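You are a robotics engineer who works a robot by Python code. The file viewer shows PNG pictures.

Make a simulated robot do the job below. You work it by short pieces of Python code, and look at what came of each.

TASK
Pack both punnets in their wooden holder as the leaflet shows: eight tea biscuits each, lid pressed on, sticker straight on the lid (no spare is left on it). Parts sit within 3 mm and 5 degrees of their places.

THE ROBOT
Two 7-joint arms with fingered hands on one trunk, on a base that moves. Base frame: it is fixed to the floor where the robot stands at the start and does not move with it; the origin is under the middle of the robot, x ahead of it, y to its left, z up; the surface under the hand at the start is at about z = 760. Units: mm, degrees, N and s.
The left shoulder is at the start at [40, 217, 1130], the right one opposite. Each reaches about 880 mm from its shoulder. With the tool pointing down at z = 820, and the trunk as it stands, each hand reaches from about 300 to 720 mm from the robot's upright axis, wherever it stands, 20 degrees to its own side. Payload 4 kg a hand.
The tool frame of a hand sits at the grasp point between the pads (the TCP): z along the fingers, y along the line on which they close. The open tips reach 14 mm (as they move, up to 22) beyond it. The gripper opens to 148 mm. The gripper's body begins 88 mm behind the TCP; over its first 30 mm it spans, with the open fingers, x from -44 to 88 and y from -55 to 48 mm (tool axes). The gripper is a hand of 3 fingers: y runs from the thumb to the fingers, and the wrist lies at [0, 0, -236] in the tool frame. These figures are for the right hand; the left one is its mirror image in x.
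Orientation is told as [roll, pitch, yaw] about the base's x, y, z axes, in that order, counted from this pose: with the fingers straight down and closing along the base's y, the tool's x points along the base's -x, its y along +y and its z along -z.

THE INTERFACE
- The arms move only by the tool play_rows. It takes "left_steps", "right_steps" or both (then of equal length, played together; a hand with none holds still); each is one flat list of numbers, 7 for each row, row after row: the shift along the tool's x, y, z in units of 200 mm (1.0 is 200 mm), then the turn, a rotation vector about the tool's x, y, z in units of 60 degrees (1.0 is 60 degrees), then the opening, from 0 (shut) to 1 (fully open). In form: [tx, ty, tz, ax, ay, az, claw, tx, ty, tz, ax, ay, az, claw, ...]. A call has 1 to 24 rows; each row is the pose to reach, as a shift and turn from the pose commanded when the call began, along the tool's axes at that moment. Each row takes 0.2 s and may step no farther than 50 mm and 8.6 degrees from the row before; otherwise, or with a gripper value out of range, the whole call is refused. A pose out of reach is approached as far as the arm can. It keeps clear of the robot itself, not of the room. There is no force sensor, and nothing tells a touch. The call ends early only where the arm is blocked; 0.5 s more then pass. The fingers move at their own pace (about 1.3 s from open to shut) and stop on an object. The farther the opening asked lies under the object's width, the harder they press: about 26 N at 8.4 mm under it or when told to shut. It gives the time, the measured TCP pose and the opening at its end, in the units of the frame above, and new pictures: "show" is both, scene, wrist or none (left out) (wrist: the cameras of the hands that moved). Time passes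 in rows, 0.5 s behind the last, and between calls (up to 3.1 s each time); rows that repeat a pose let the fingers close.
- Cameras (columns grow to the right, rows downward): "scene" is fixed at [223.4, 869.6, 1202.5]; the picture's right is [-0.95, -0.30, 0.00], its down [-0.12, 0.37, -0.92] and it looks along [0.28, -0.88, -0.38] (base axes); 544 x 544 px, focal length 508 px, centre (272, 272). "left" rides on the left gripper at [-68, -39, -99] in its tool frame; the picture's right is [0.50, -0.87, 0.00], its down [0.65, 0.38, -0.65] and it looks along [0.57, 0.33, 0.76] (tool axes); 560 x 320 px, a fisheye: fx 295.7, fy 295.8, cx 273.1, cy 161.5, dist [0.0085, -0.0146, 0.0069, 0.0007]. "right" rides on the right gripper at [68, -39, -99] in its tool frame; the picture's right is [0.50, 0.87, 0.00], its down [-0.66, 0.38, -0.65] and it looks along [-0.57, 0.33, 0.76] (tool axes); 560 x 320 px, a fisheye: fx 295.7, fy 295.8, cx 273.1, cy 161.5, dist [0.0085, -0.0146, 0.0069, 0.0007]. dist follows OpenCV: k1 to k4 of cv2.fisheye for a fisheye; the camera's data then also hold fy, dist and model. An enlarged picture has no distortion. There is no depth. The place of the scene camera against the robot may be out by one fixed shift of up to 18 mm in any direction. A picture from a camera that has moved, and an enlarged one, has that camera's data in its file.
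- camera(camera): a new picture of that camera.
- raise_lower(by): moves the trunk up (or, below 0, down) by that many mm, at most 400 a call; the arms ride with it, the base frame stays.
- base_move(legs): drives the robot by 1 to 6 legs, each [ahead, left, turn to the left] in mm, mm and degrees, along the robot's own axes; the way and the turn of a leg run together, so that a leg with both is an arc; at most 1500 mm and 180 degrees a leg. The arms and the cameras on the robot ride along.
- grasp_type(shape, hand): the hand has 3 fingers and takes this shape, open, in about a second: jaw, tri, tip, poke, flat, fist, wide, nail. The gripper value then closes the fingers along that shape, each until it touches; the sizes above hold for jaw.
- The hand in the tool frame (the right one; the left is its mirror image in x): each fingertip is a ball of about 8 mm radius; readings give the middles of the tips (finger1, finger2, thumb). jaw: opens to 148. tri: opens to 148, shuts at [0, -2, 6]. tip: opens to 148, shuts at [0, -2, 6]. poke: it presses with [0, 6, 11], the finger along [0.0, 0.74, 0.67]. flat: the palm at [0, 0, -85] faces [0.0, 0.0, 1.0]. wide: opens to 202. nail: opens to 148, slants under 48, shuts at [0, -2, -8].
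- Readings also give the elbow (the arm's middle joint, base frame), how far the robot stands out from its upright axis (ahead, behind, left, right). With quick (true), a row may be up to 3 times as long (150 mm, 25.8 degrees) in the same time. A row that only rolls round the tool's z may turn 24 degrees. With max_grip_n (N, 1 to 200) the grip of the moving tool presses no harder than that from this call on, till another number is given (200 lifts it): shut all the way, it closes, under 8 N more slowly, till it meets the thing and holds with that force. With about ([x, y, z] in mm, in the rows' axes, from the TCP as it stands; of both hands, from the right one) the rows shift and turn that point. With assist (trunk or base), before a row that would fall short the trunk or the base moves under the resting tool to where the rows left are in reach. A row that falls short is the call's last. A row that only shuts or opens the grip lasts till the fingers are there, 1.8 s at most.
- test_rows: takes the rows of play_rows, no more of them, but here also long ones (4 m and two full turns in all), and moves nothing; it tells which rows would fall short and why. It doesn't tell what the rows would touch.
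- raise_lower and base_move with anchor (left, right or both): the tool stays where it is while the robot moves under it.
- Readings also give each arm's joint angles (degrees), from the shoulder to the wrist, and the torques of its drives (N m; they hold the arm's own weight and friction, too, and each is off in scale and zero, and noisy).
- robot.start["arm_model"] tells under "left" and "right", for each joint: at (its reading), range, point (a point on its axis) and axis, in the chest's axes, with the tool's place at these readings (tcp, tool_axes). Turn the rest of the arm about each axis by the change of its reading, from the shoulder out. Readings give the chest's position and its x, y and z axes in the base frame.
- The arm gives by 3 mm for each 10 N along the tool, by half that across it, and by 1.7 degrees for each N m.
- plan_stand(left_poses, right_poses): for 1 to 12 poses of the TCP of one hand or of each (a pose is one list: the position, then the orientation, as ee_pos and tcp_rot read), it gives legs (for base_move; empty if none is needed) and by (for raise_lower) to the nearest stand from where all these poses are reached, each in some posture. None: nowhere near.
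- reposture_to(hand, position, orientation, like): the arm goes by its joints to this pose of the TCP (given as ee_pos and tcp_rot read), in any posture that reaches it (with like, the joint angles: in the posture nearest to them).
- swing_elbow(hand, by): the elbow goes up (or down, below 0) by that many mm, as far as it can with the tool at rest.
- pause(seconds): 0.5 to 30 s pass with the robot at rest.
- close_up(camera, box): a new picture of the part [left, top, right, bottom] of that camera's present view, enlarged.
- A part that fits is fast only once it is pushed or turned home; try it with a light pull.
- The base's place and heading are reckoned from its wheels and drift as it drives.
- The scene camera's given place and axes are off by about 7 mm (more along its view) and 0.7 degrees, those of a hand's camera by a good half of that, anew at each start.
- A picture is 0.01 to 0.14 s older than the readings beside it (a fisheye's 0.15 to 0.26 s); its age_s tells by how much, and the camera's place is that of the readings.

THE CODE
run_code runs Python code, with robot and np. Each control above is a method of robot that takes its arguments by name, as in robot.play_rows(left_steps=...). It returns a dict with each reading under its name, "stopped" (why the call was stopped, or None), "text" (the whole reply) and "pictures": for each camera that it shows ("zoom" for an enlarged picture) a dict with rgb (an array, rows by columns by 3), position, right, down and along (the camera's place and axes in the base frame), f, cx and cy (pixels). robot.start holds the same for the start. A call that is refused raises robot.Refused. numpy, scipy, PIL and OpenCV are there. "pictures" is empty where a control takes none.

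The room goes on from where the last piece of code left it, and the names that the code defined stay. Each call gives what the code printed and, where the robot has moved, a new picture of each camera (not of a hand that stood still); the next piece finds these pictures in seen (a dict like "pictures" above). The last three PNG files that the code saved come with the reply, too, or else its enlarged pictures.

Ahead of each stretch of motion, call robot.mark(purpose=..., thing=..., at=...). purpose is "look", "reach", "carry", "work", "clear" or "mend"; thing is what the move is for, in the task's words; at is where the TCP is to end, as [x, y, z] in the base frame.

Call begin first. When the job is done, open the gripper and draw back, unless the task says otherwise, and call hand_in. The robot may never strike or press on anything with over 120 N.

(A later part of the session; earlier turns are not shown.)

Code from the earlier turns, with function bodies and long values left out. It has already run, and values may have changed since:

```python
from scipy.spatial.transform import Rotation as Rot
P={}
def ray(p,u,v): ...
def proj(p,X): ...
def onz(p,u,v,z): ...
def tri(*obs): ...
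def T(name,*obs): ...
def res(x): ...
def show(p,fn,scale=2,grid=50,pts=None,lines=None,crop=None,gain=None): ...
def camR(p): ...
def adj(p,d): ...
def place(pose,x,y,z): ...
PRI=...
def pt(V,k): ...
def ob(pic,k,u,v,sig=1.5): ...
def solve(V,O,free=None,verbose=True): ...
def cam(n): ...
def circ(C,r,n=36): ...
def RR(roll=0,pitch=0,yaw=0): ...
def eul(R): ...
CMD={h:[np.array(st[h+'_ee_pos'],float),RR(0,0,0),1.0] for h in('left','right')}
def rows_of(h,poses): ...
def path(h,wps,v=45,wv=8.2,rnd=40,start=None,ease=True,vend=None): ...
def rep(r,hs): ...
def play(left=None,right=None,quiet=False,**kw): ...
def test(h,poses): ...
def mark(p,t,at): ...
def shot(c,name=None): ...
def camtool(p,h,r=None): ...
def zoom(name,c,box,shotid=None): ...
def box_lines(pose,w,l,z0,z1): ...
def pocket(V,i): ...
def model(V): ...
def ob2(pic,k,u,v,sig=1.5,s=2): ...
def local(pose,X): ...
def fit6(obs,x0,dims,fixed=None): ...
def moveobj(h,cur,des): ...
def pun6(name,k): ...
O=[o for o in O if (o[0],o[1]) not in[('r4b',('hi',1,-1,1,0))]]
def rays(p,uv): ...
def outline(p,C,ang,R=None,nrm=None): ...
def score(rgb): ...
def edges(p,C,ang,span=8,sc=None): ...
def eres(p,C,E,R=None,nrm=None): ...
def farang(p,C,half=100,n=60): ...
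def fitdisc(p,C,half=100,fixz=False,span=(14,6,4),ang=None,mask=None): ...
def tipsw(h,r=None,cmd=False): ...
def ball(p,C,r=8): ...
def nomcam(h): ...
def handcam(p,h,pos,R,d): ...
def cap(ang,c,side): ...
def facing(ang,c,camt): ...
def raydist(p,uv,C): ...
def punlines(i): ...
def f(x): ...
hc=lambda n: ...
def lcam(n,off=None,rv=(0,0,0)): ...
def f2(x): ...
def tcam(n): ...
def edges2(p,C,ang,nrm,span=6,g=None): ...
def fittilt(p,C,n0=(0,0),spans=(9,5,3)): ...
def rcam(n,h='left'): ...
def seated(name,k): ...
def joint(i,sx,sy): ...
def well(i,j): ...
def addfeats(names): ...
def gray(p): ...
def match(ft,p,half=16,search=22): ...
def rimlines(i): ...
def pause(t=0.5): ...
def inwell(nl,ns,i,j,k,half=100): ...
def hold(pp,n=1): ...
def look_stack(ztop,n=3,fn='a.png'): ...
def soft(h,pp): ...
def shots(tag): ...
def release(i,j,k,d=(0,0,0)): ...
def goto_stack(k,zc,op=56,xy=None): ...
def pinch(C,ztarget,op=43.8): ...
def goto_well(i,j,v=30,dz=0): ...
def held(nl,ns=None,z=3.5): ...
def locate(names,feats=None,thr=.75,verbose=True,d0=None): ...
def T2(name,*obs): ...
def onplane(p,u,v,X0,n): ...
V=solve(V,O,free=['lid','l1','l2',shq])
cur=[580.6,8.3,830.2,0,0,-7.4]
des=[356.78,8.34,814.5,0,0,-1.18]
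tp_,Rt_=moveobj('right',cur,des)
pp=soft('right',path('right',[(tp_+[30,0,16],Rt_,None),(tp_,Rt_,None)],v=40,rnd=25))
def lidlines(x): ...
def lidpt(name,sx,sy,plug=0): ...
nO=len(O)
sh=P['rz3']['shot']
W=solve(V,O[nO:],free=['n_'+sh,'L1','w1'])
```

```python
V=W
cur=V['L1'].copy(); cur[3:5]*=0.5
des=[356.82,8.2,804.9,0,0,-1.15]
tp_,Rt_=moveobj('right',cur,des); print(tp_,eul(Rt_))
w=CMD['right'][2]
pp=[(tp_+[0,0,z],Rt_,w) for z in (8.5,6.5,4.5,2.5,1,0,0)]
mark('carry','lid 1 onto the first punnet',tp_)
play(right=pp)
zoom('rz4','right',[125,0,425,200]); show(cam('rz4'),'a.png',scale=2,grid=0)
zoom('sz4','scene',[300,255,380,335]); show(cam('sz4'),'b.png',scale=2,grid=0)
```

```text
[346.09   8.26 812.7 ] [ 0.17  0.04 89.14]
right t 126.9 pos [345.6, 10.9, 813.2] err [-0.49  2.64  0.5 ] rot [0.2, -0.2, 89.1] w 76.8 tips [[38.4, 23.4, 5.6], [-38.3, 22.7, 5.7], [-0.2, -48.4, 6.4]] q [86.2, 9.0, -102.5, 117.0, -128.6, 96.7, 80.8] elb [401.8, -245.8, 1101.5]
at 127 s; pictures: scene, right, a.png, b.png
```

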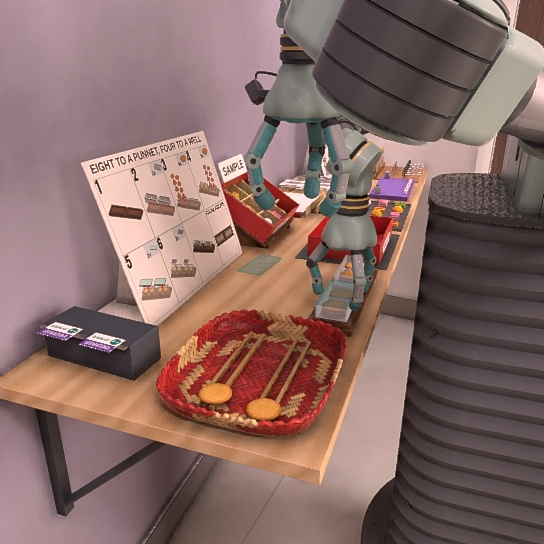

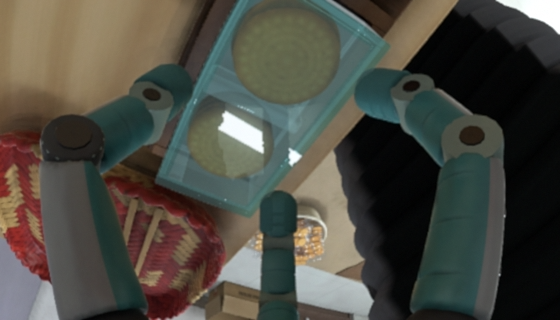

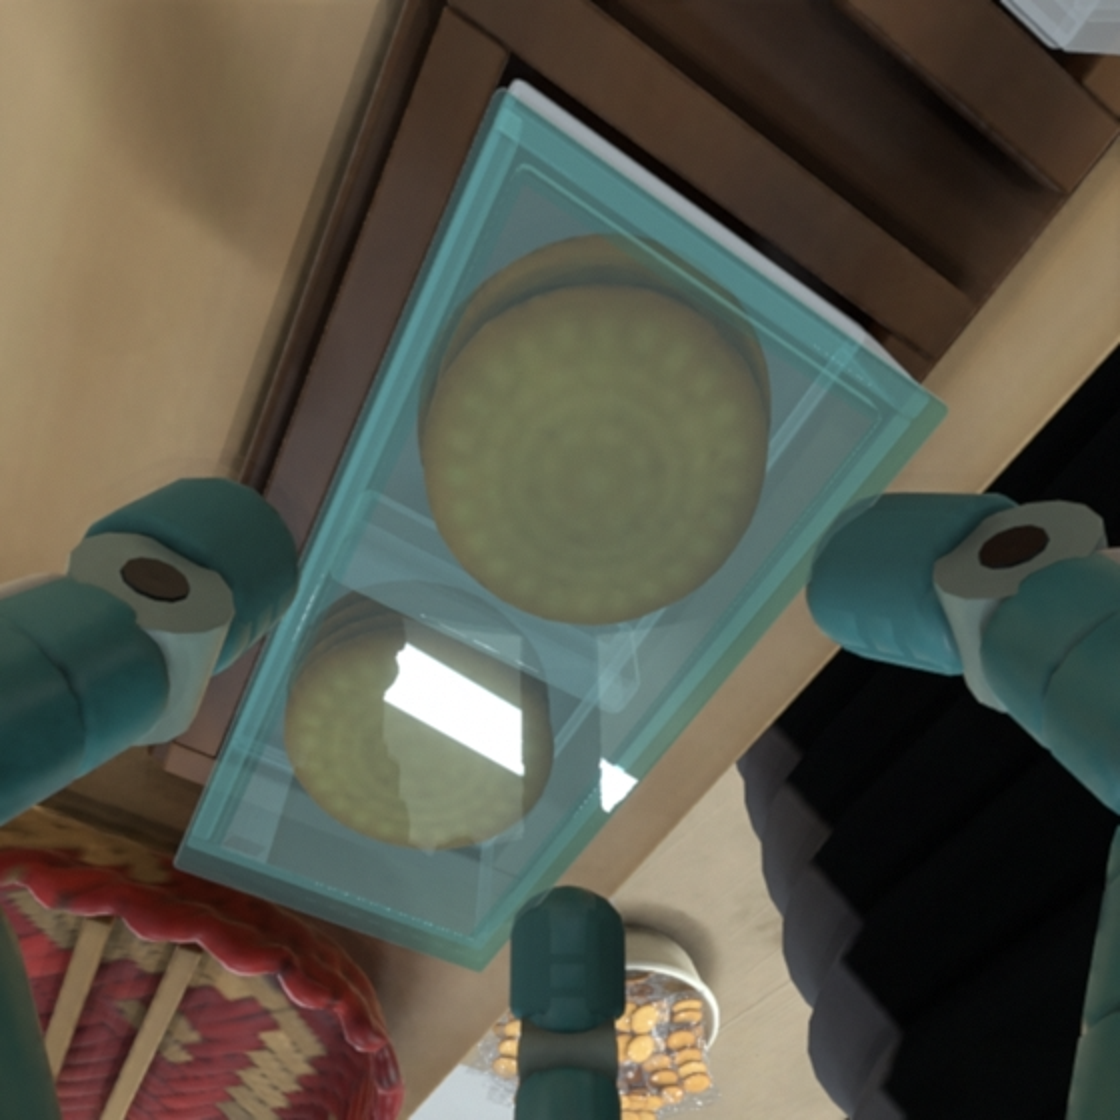

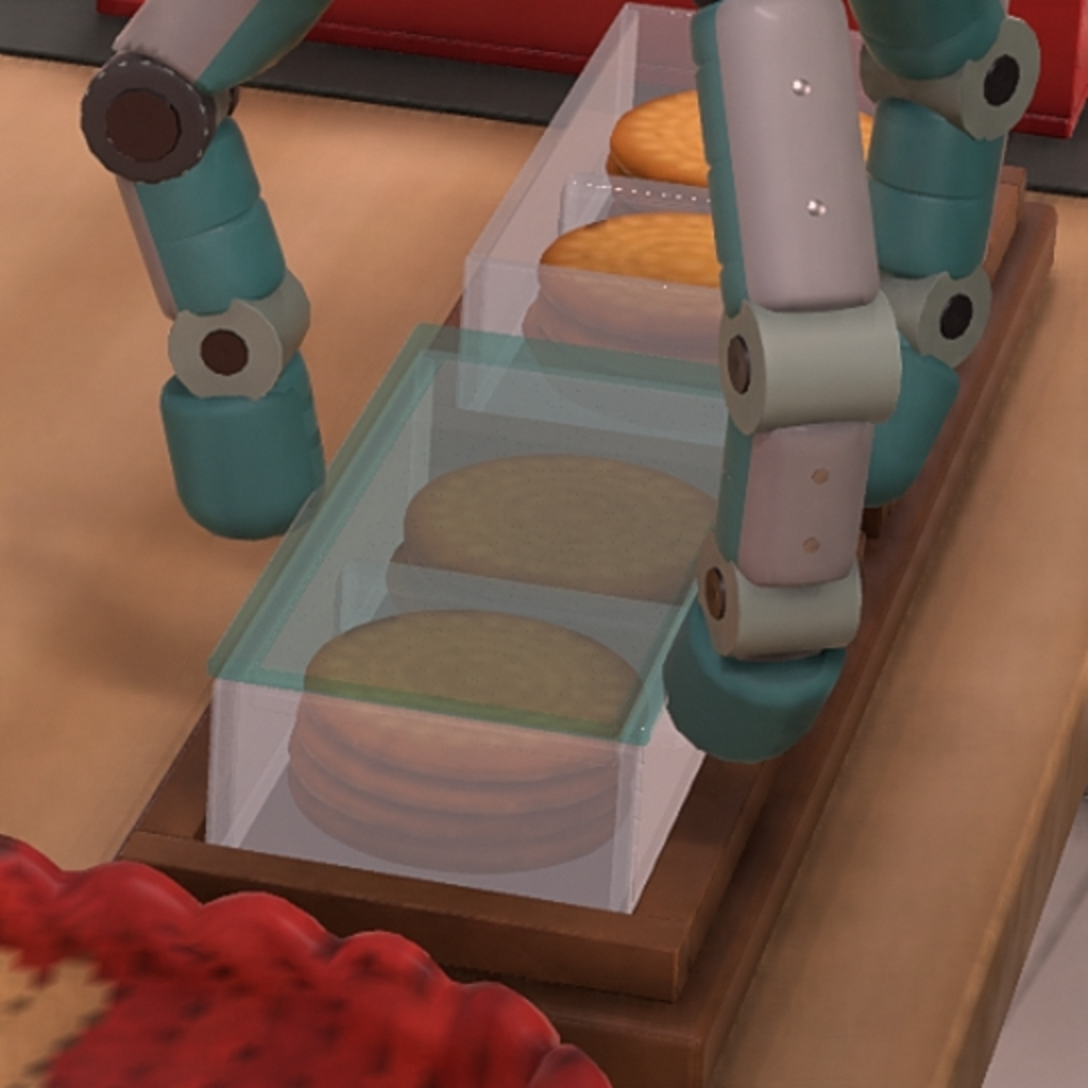

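```python
zoom('rz4a','right',[230,0,400,90]); show(cam('rz4a'),'a.png',scale=2,grid=0)
zoom('rz4b','right',[150,130,290,230]); show(cam('rz4b'),'b.png',scale=2,grid=0)
zoom('sz4b','scene',[312,290,352,325]); show(cam('sz4b'),'c.png',scale=2,grid=0)
```

```text
at 127 s; pictures: a.png, b.png, c.png
```

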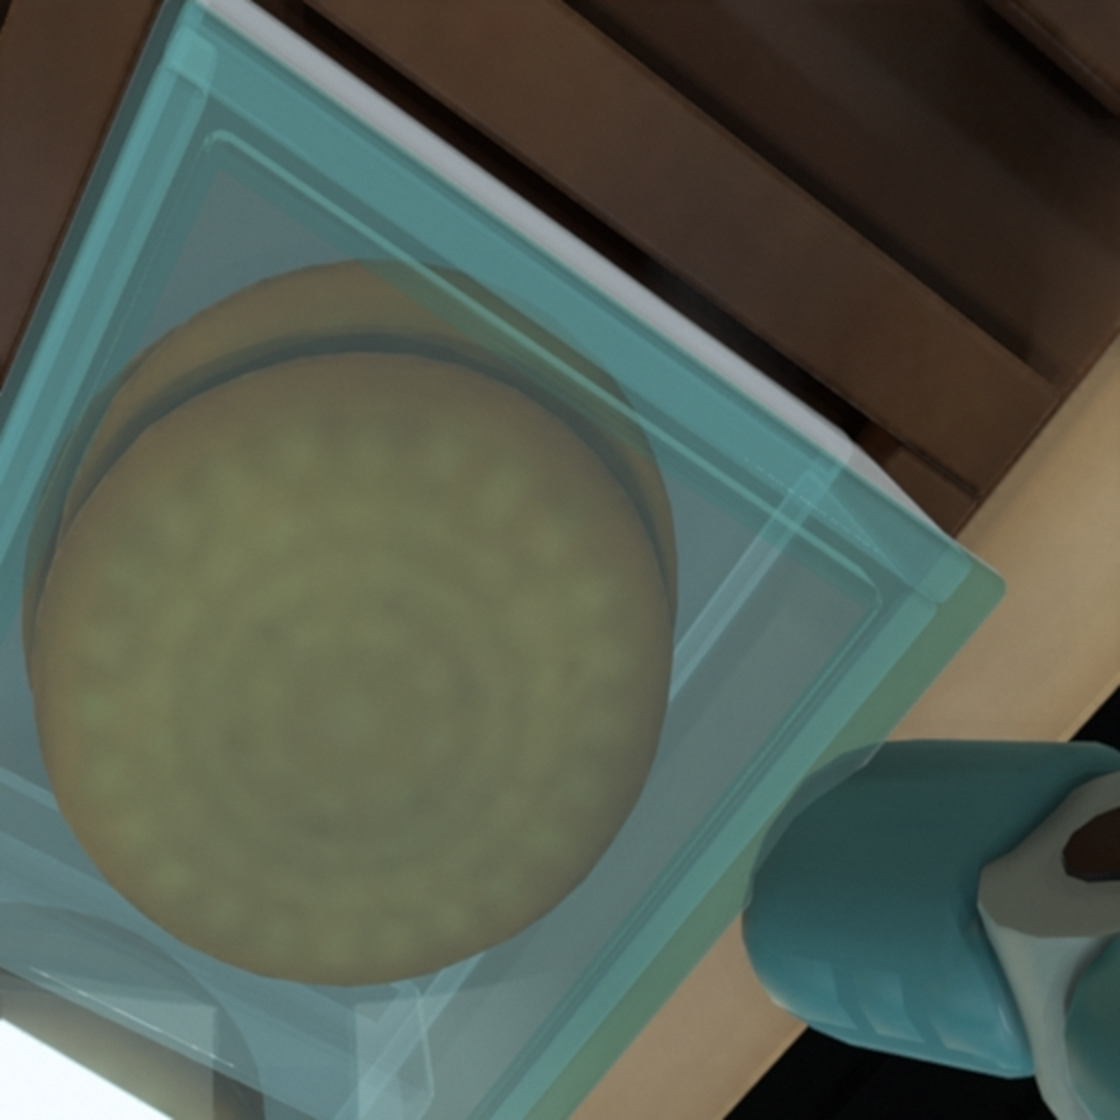

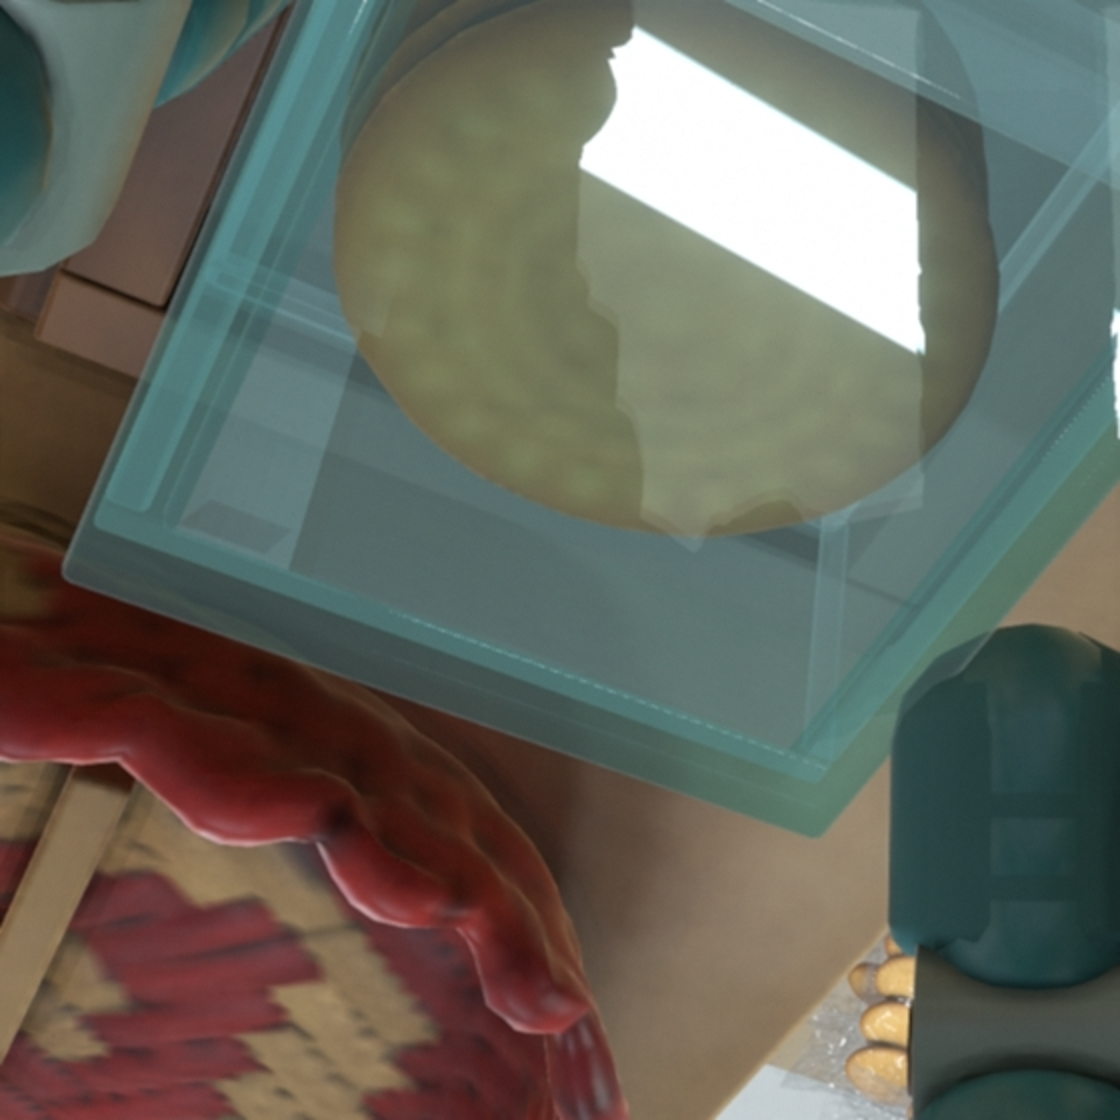

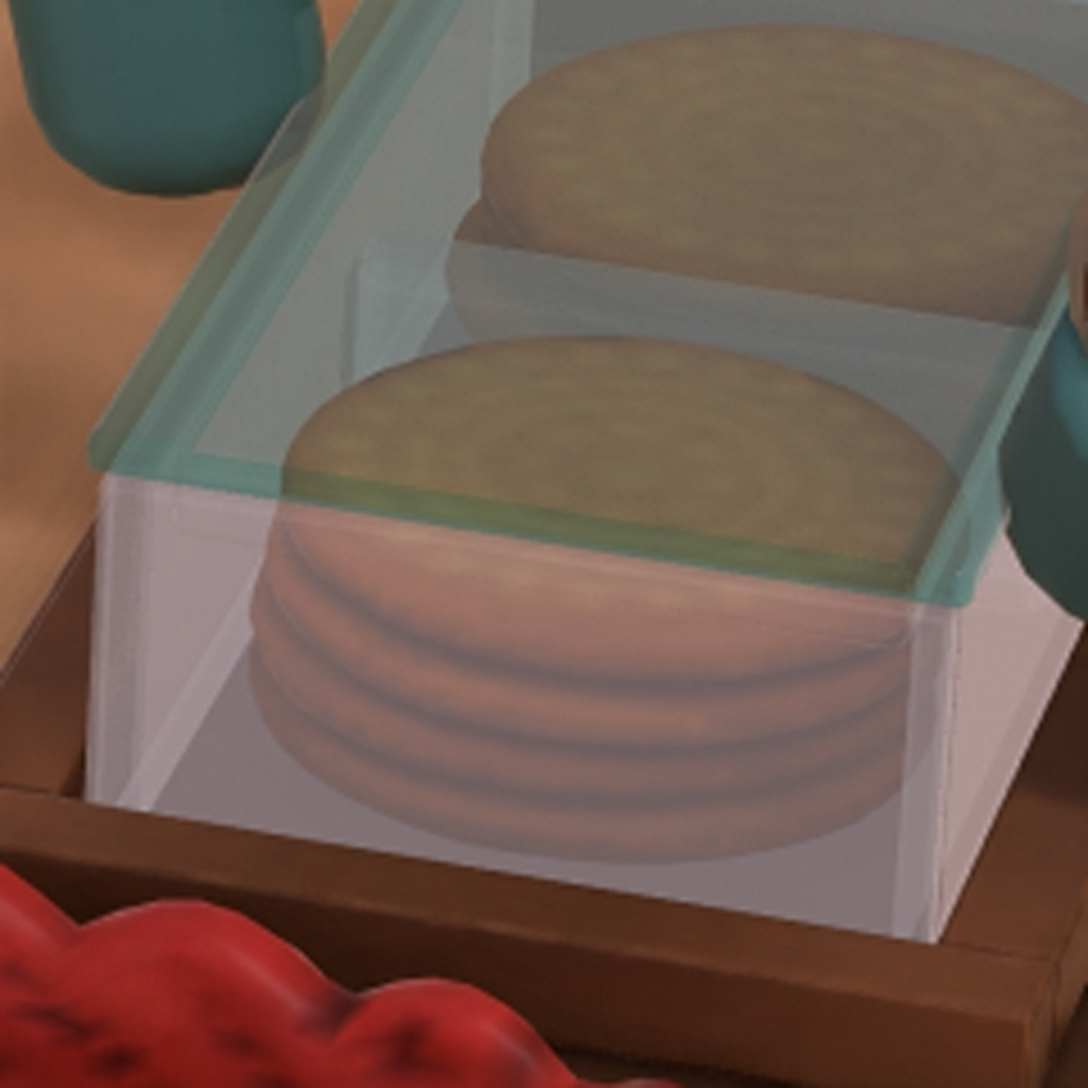

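```python
V['L1b']=np.array([356.8,8.3,805.,0,0,-1.2])
nO=len(O); sh=P['rz4']['shot']
for n,k,u,v in [('rz4a',seated('w1',(-1,-1,1)),972,558),('rz4a',seated('w1',(-1,-1,0)),856,443),('rz4a',lidpt('L1b',-1,-1),1009,585),
 ('rz4b',seated('w1',(1,1,1)),94,524),('rz4b',seated('w1',(-1,1,1)),822,785),('rz4b',lidpt('L1b',1,1),60,577),('rz4b',lidpt('L1b',-1,1),821,839),
 ('rz4',seated('w1',(1,-1,0)),514,77),('rz4',lidpt('L1b',1,-1),502,87),('rz4b',joint(1,1,1),62,270),('rz4b',('ho',1,1,1,1),35,337),('rz4',joint(1,1,-1),447,7),('rz4a',('ho',1,-1,-1,1),1061,397),('rz4a',joint(1,-1,-1),979,496),
 ('sz4',seated('w1',(1,1,1)),215,679),('sz4',seated('w1',(-1,1,1)),642,741),('sz4b',lidpt('L1b',1,1),88,443),('sz4b',lidpt('L1b',-1,1),972,580),('sz4',lidpt('L1b',1,-1),418,323)]:
    ob2(n,k,u,v,sig=3 if n=='sz4b' else 1.5)
PRI['n_'+sh]=(np.zeros(6),np.array([2.5,2.5,2.5,.3,.3,.3]))
V=solve(V,O[nO:],free=['n_'+sh,'L1b'])
p=cam('sz4b'); 
for u,v,v2 in [(90,443,470),(968,580,608)]:
    o,d=ray(p,u/2,v/2); o,d2=ray(p,u/2,v2/2); X=onz(p,u/2,v/2,805); print(np.linalg.norm(X-o)*np.linalg.norm(d-d2)/np.hypot(*d[:2]))
```

```text
cost 20.670682206941187 19
L1b [356.52   9.07 805.63  -0.07  -0.03  -1.07] +- [0.16 0.16 0.22 0.21 0.34 0.13]
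n_tr126.9 [ 1.08 -0.41  1.79  0.02  0.08  0.04] +- [0.51 0.47 0.18 0.18 0.17 0.1 ]
  big ('rz4a', ('fn', <function seated.<locals>.f at 0x7f5fca65b100>, 'w1', (-1, -1, 1))) [3.84 0.06]
  big ('rz4a', ('fn', <function seated.<locals>.f at 0x7f5fca5fa3e0>, 'w1', (-1, -1, 0))) [-2.24 -6.23]
  big ('sz4', ('fn', <function seated.<locals>.f at 0x7f5fca5f93a0>, 'w1', (-1, 1, 1))) [-0.89  3.13]
1.9341069776809876
1.971583586642609
at 127 s; pictures: none, as the robot has not moved
```

```python
G1=[CMD['right'][0].copy(),CMD['right'][1].copy()]
p0=G1[0]; Rg=G1[1]; c=np.array([p0[0]+10.8,p0[1],0.])
Rv=RR(yaw=89.1)
pp=[(p0,Rg,90/148),(p0+[0,0,5],Rg,92/148),(p0+[1,0,15],Rv,92/148),(c+[-5,0,830],Rv,66/148),(c+[-1,0,829],Rv,44/148),(c+[0,0,827],Rv,26/148),(c+[0,0,824],Rv,26/148)]
pp+=[(c+[0,0,z],Rv,26/148) for z in (821,818,815,812.5,811.5,811.5)]
mark('work','press lid 1 home',c+[0,0,811.5])
r=play(right=pp,max_grip_n=30)
print(r['right_joint torques'] if 'right_joint torques' in r else r.keys())
zoom('sz5','scene',[300,255,380,335]); show(cam('sz5'),'b.png',scale=2,grid=0)
zoom('sz5b','scene',[312,290,352,325]); show(cam('sz5b'),'c.png',scale=2,grid=0)
```

```text
right t 130.8 pos [357.2, 9.5, 819.4] err [0.31 1.24 7.9 ] rot [-0.1, -0.3, 88.9] w 26.0 tips [[16.8, 10.2, 5.3], [-16.9, 9.9, 4.9], [0.5, -20.0, 5.5]] q [87.1, 9.4, -101.9, 115.1, -127.3, 96.6, 78.4] elb [402.3, -247.9, 1103.7]
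[5.83, -1.42, 1.43, -0.66, -0.28, -0.44, -0.06]
at 131 s; pictures: scene, right, b.png, c.png
```

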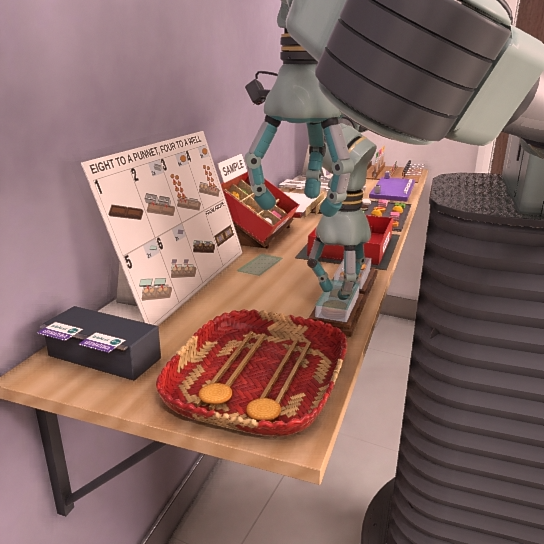

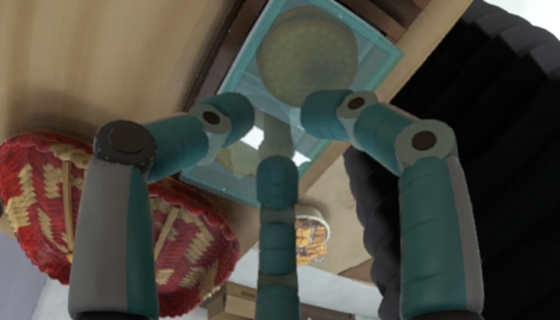

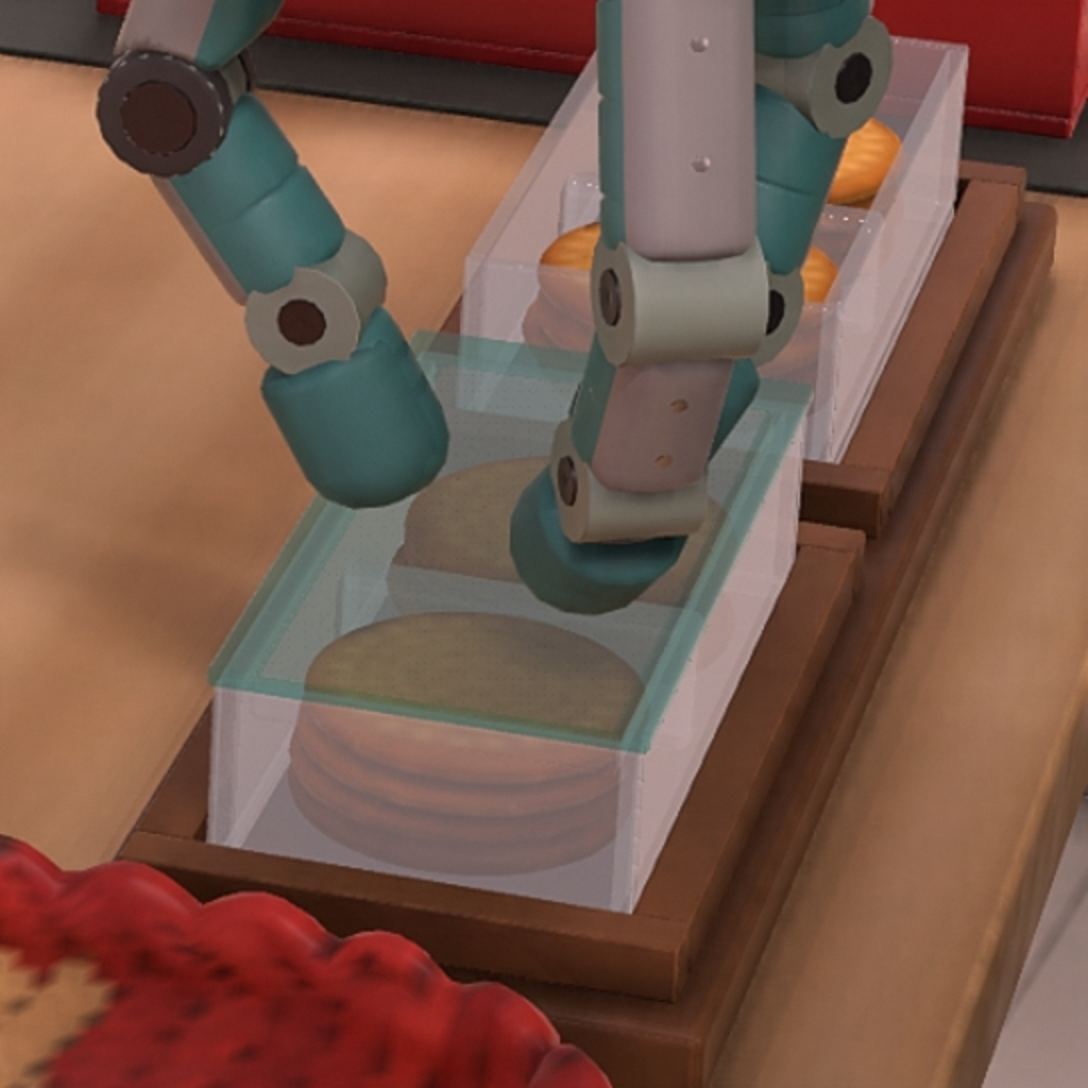

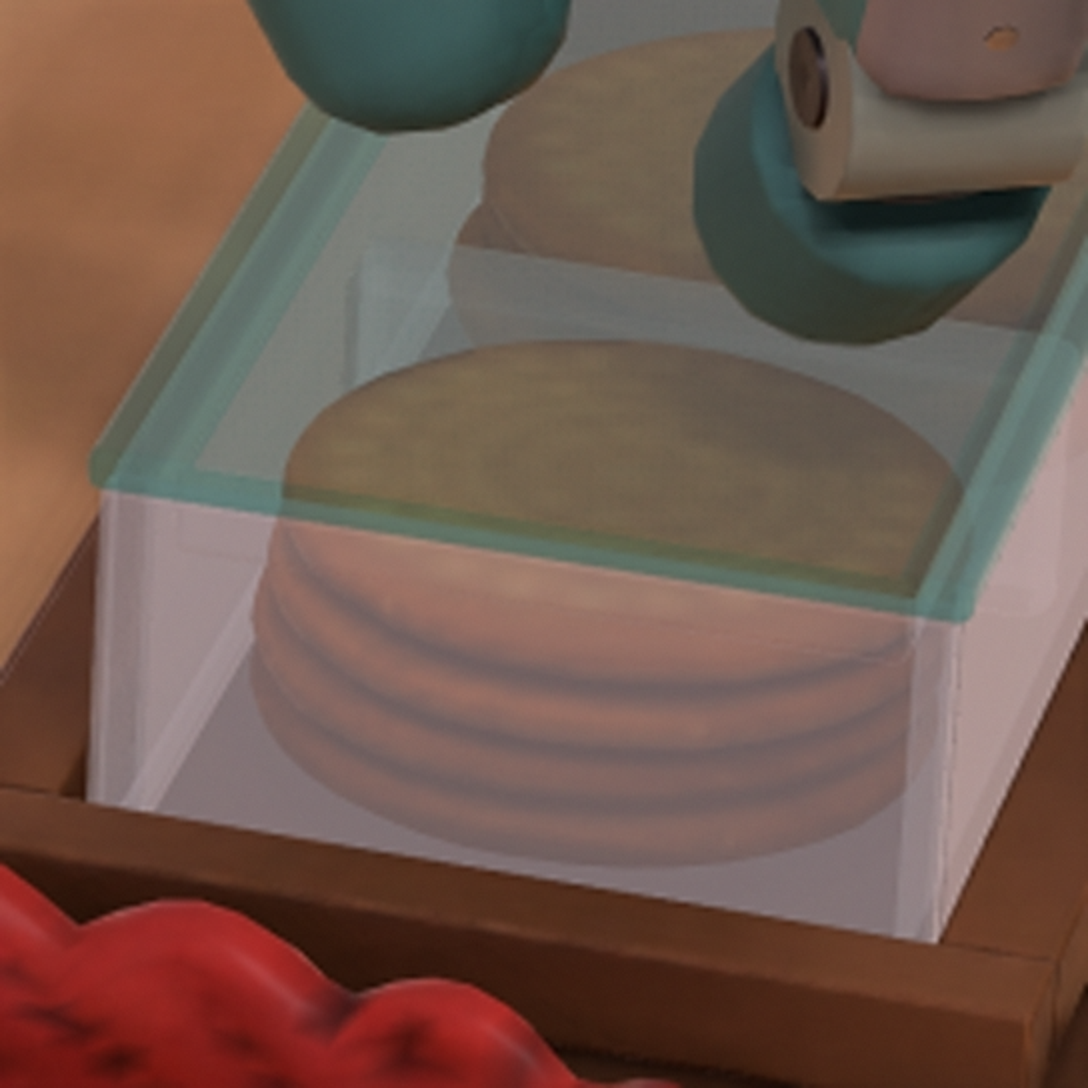

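```python
g=np.array([p0[0]+0.1,p0[1]-0.3,810.5])
pp=[(c+[0,0,818],Rv,26/148),(c+[0,0,825],Rv,26/148),(c+[-3,0,828],Rv,48/148),(c+[-7,0,828],Rv,70/148),(g+[0,0,16],Rv,92/148),(g+[0,0,9],Rv,92/148),(g+[0,0,2],Rv,92/148),(g,Rv,92/148)]
mark('work','check lid 1 with a light pull',g)
play(right=pp,quiet=True)
pp=[(g,Rv,76.5/148)]*3+[(g+[0,0,z],Rv,76.5/148) for z in (1.5,3,3.5,3.5)]
play(right=pp,max_grip_n=5)
zoom('sz6','scene',[300,255,380,335]); show(cam('sz6'),'b.png',scale=2,grid=0)
zoom('sz6b','scene',[312,290,352,325]); show(cam('sz6b'),'c.png',scale=2,grid=0)
```

```text
right t 134.7 pos [346.1, 11.1, 811.2] err [-0.09  3.14 -2.8 ] rot [0.3, -0.2, 89.0] w 76.8 tips [[39.1, 23.0, 6.4], [-39.0, 23.3, 6.1], [-0.1, -47.6, 6.0]] q [86.0, 9.0, -102.5, 116.8, -128.7, 96.7, 80.5] elb [405.6, -243.0, 1102.7]
at 135 s; pictures: scene, right, b.png, c.png
```

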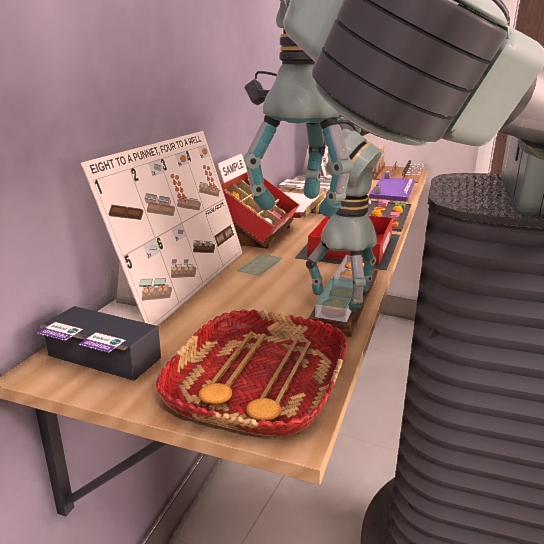

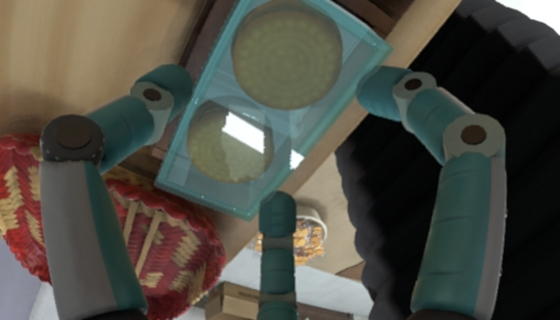

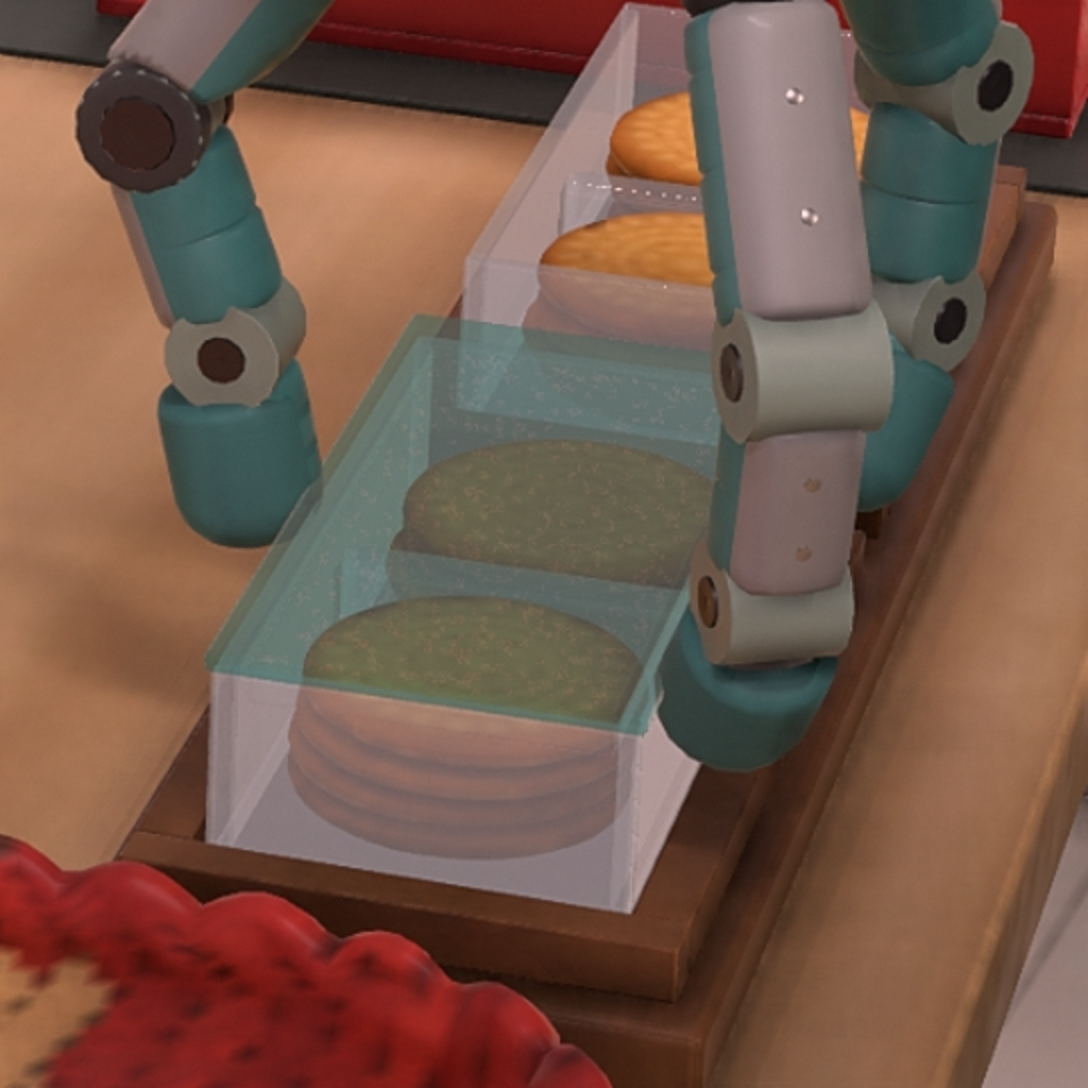

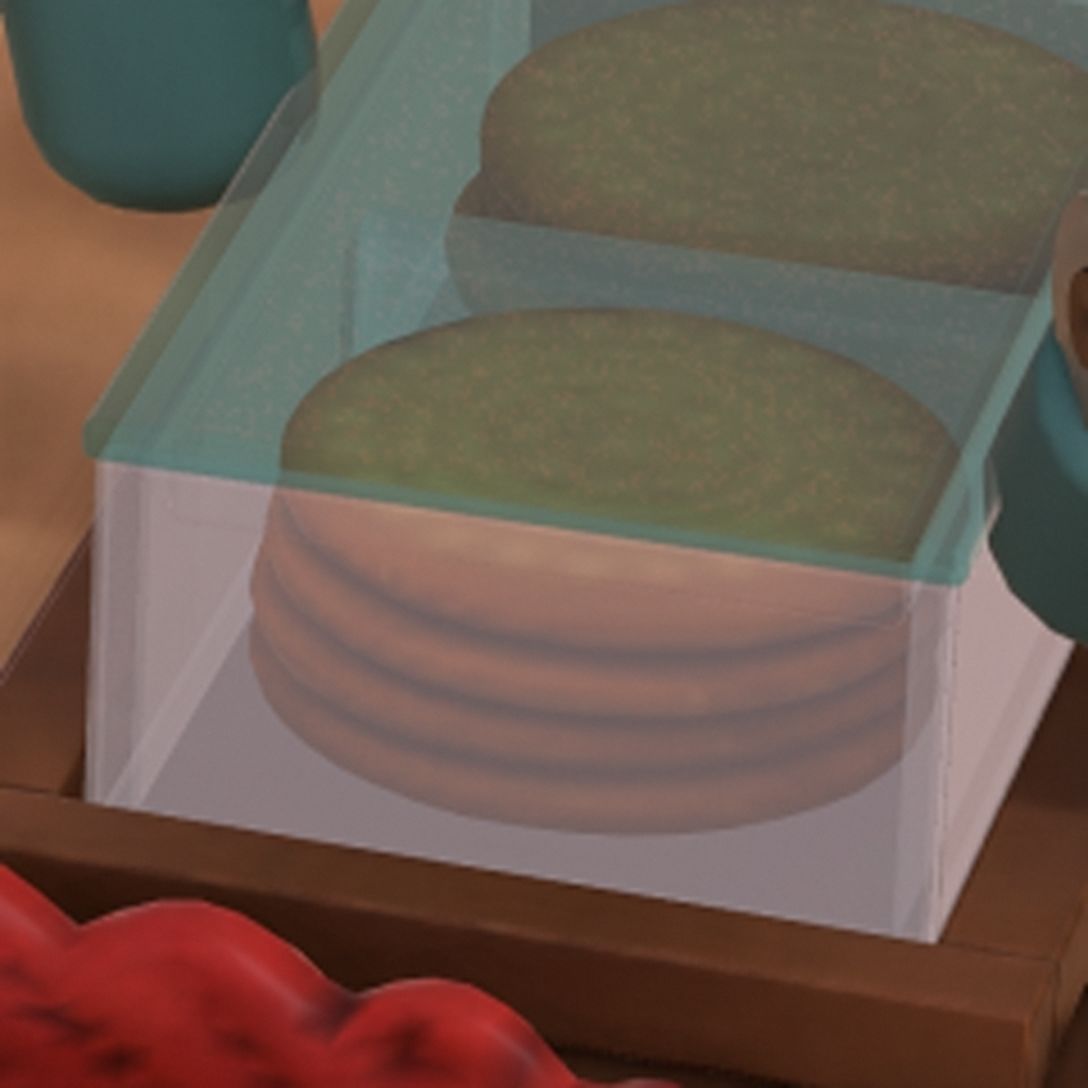

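```python
p=cam('sz1')
print('stand foot',onz(p,710/2,349/2,759.6),onz(p,865/2,200/2,759.6),onz(p,525/2,345/2,759.6))
print('leaflet corner',onz(p,522/2,400/2,759.6))
print('mat corner',onz(p,905/2,422/2,759.6),'red box',onz(p,1000/2,402/2,759.6))
for n in ['rl','rq']:
    if n in P: print(n,P[n]['rgb'].shape)
zoom('sz7','scene',[200,140,340,280]); show(cam('sz7'),'b.png',scale=2,grid=0,lines=model(V)[18:24])
```

```text
stand foot [ 596.16 -295.28  759.6 ] [ 593.7  -478.19  759.6 ] [ 658.42 -277.41  759.6 ]
leaflet corner [ 639.61 -226.43  759.6 ]
mat corner [ 512.5  -249.76  759.6 ] red box [ 487.45 -278.55  759.6 ]
rl (560, 560, 3)
rq (560, 560, 3)
at 135 s; pictures: b.png
```

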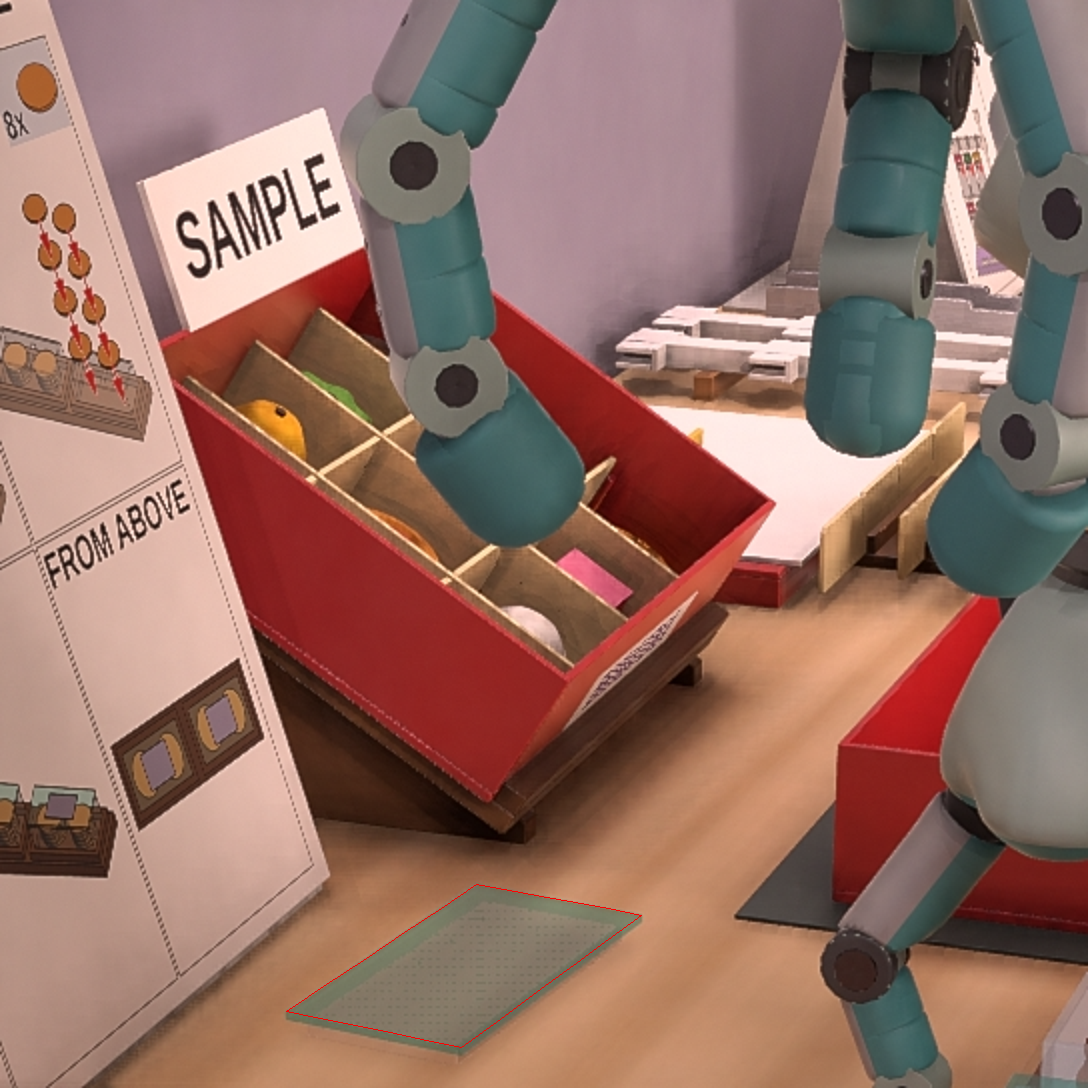

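```python
mark('clear','lid 1',g+[0,0,22])
pp=[(g+[0,0,1.5],Rv,76.5/148),(g+[0,0,-0.3],Rv,76.5/148),(g+[0,0,-0.3],Rv,92/148),(g+[0,0,2],Rv,92/148),(g+[0,0,11],Rv,92/148),(g+[3,-2,24],Rv,92/148)]
play(right=pp,quiet=True,max_grip_n=5)
g2=np.array([560.7,-167.3,775.0]); R2=RR(yaw=81.6)
mark('reach','lid 2',g2)
pp=soft('right',path('right',[(g+[70,-55,32],None,None),(g2+[0,0,32],R2,None),(g2,R2,92)],v=42,rnd=22))
play(right=pp)
zoom('rz8','right',[125,0,425,200]); show(cam('rz8'),'a.png',scale=2,grid=0,lines=model(V)[18:24])
zoom('sz8','scene',[215,215,305,305]); show(cam('sz8'),'b.png',scale=2,grid=0)
zoom('sz8b','scene',[312,290,352,325]); show(cam('sz8b'),'c.png',scale=2,grid=0)
```

```text
right t 139.6 pos [559.8, -166.3, 775.4] err [-0.9  1.   0.4] rot [0.1, 0.1, 81.7] w 92.1 tips [[47.3, 27.4, 6.1], [-45.7, 27.5, 6.8], [-0.1, -54.4, 5.8]] q [85.6, 26.2, -105.1, 80.5, -117.2, 86.9, 38.3] elb [380.1, -354.3, 1099.3]
at 140 s; pictures: scene, right, a.png, b.png, c.png
```

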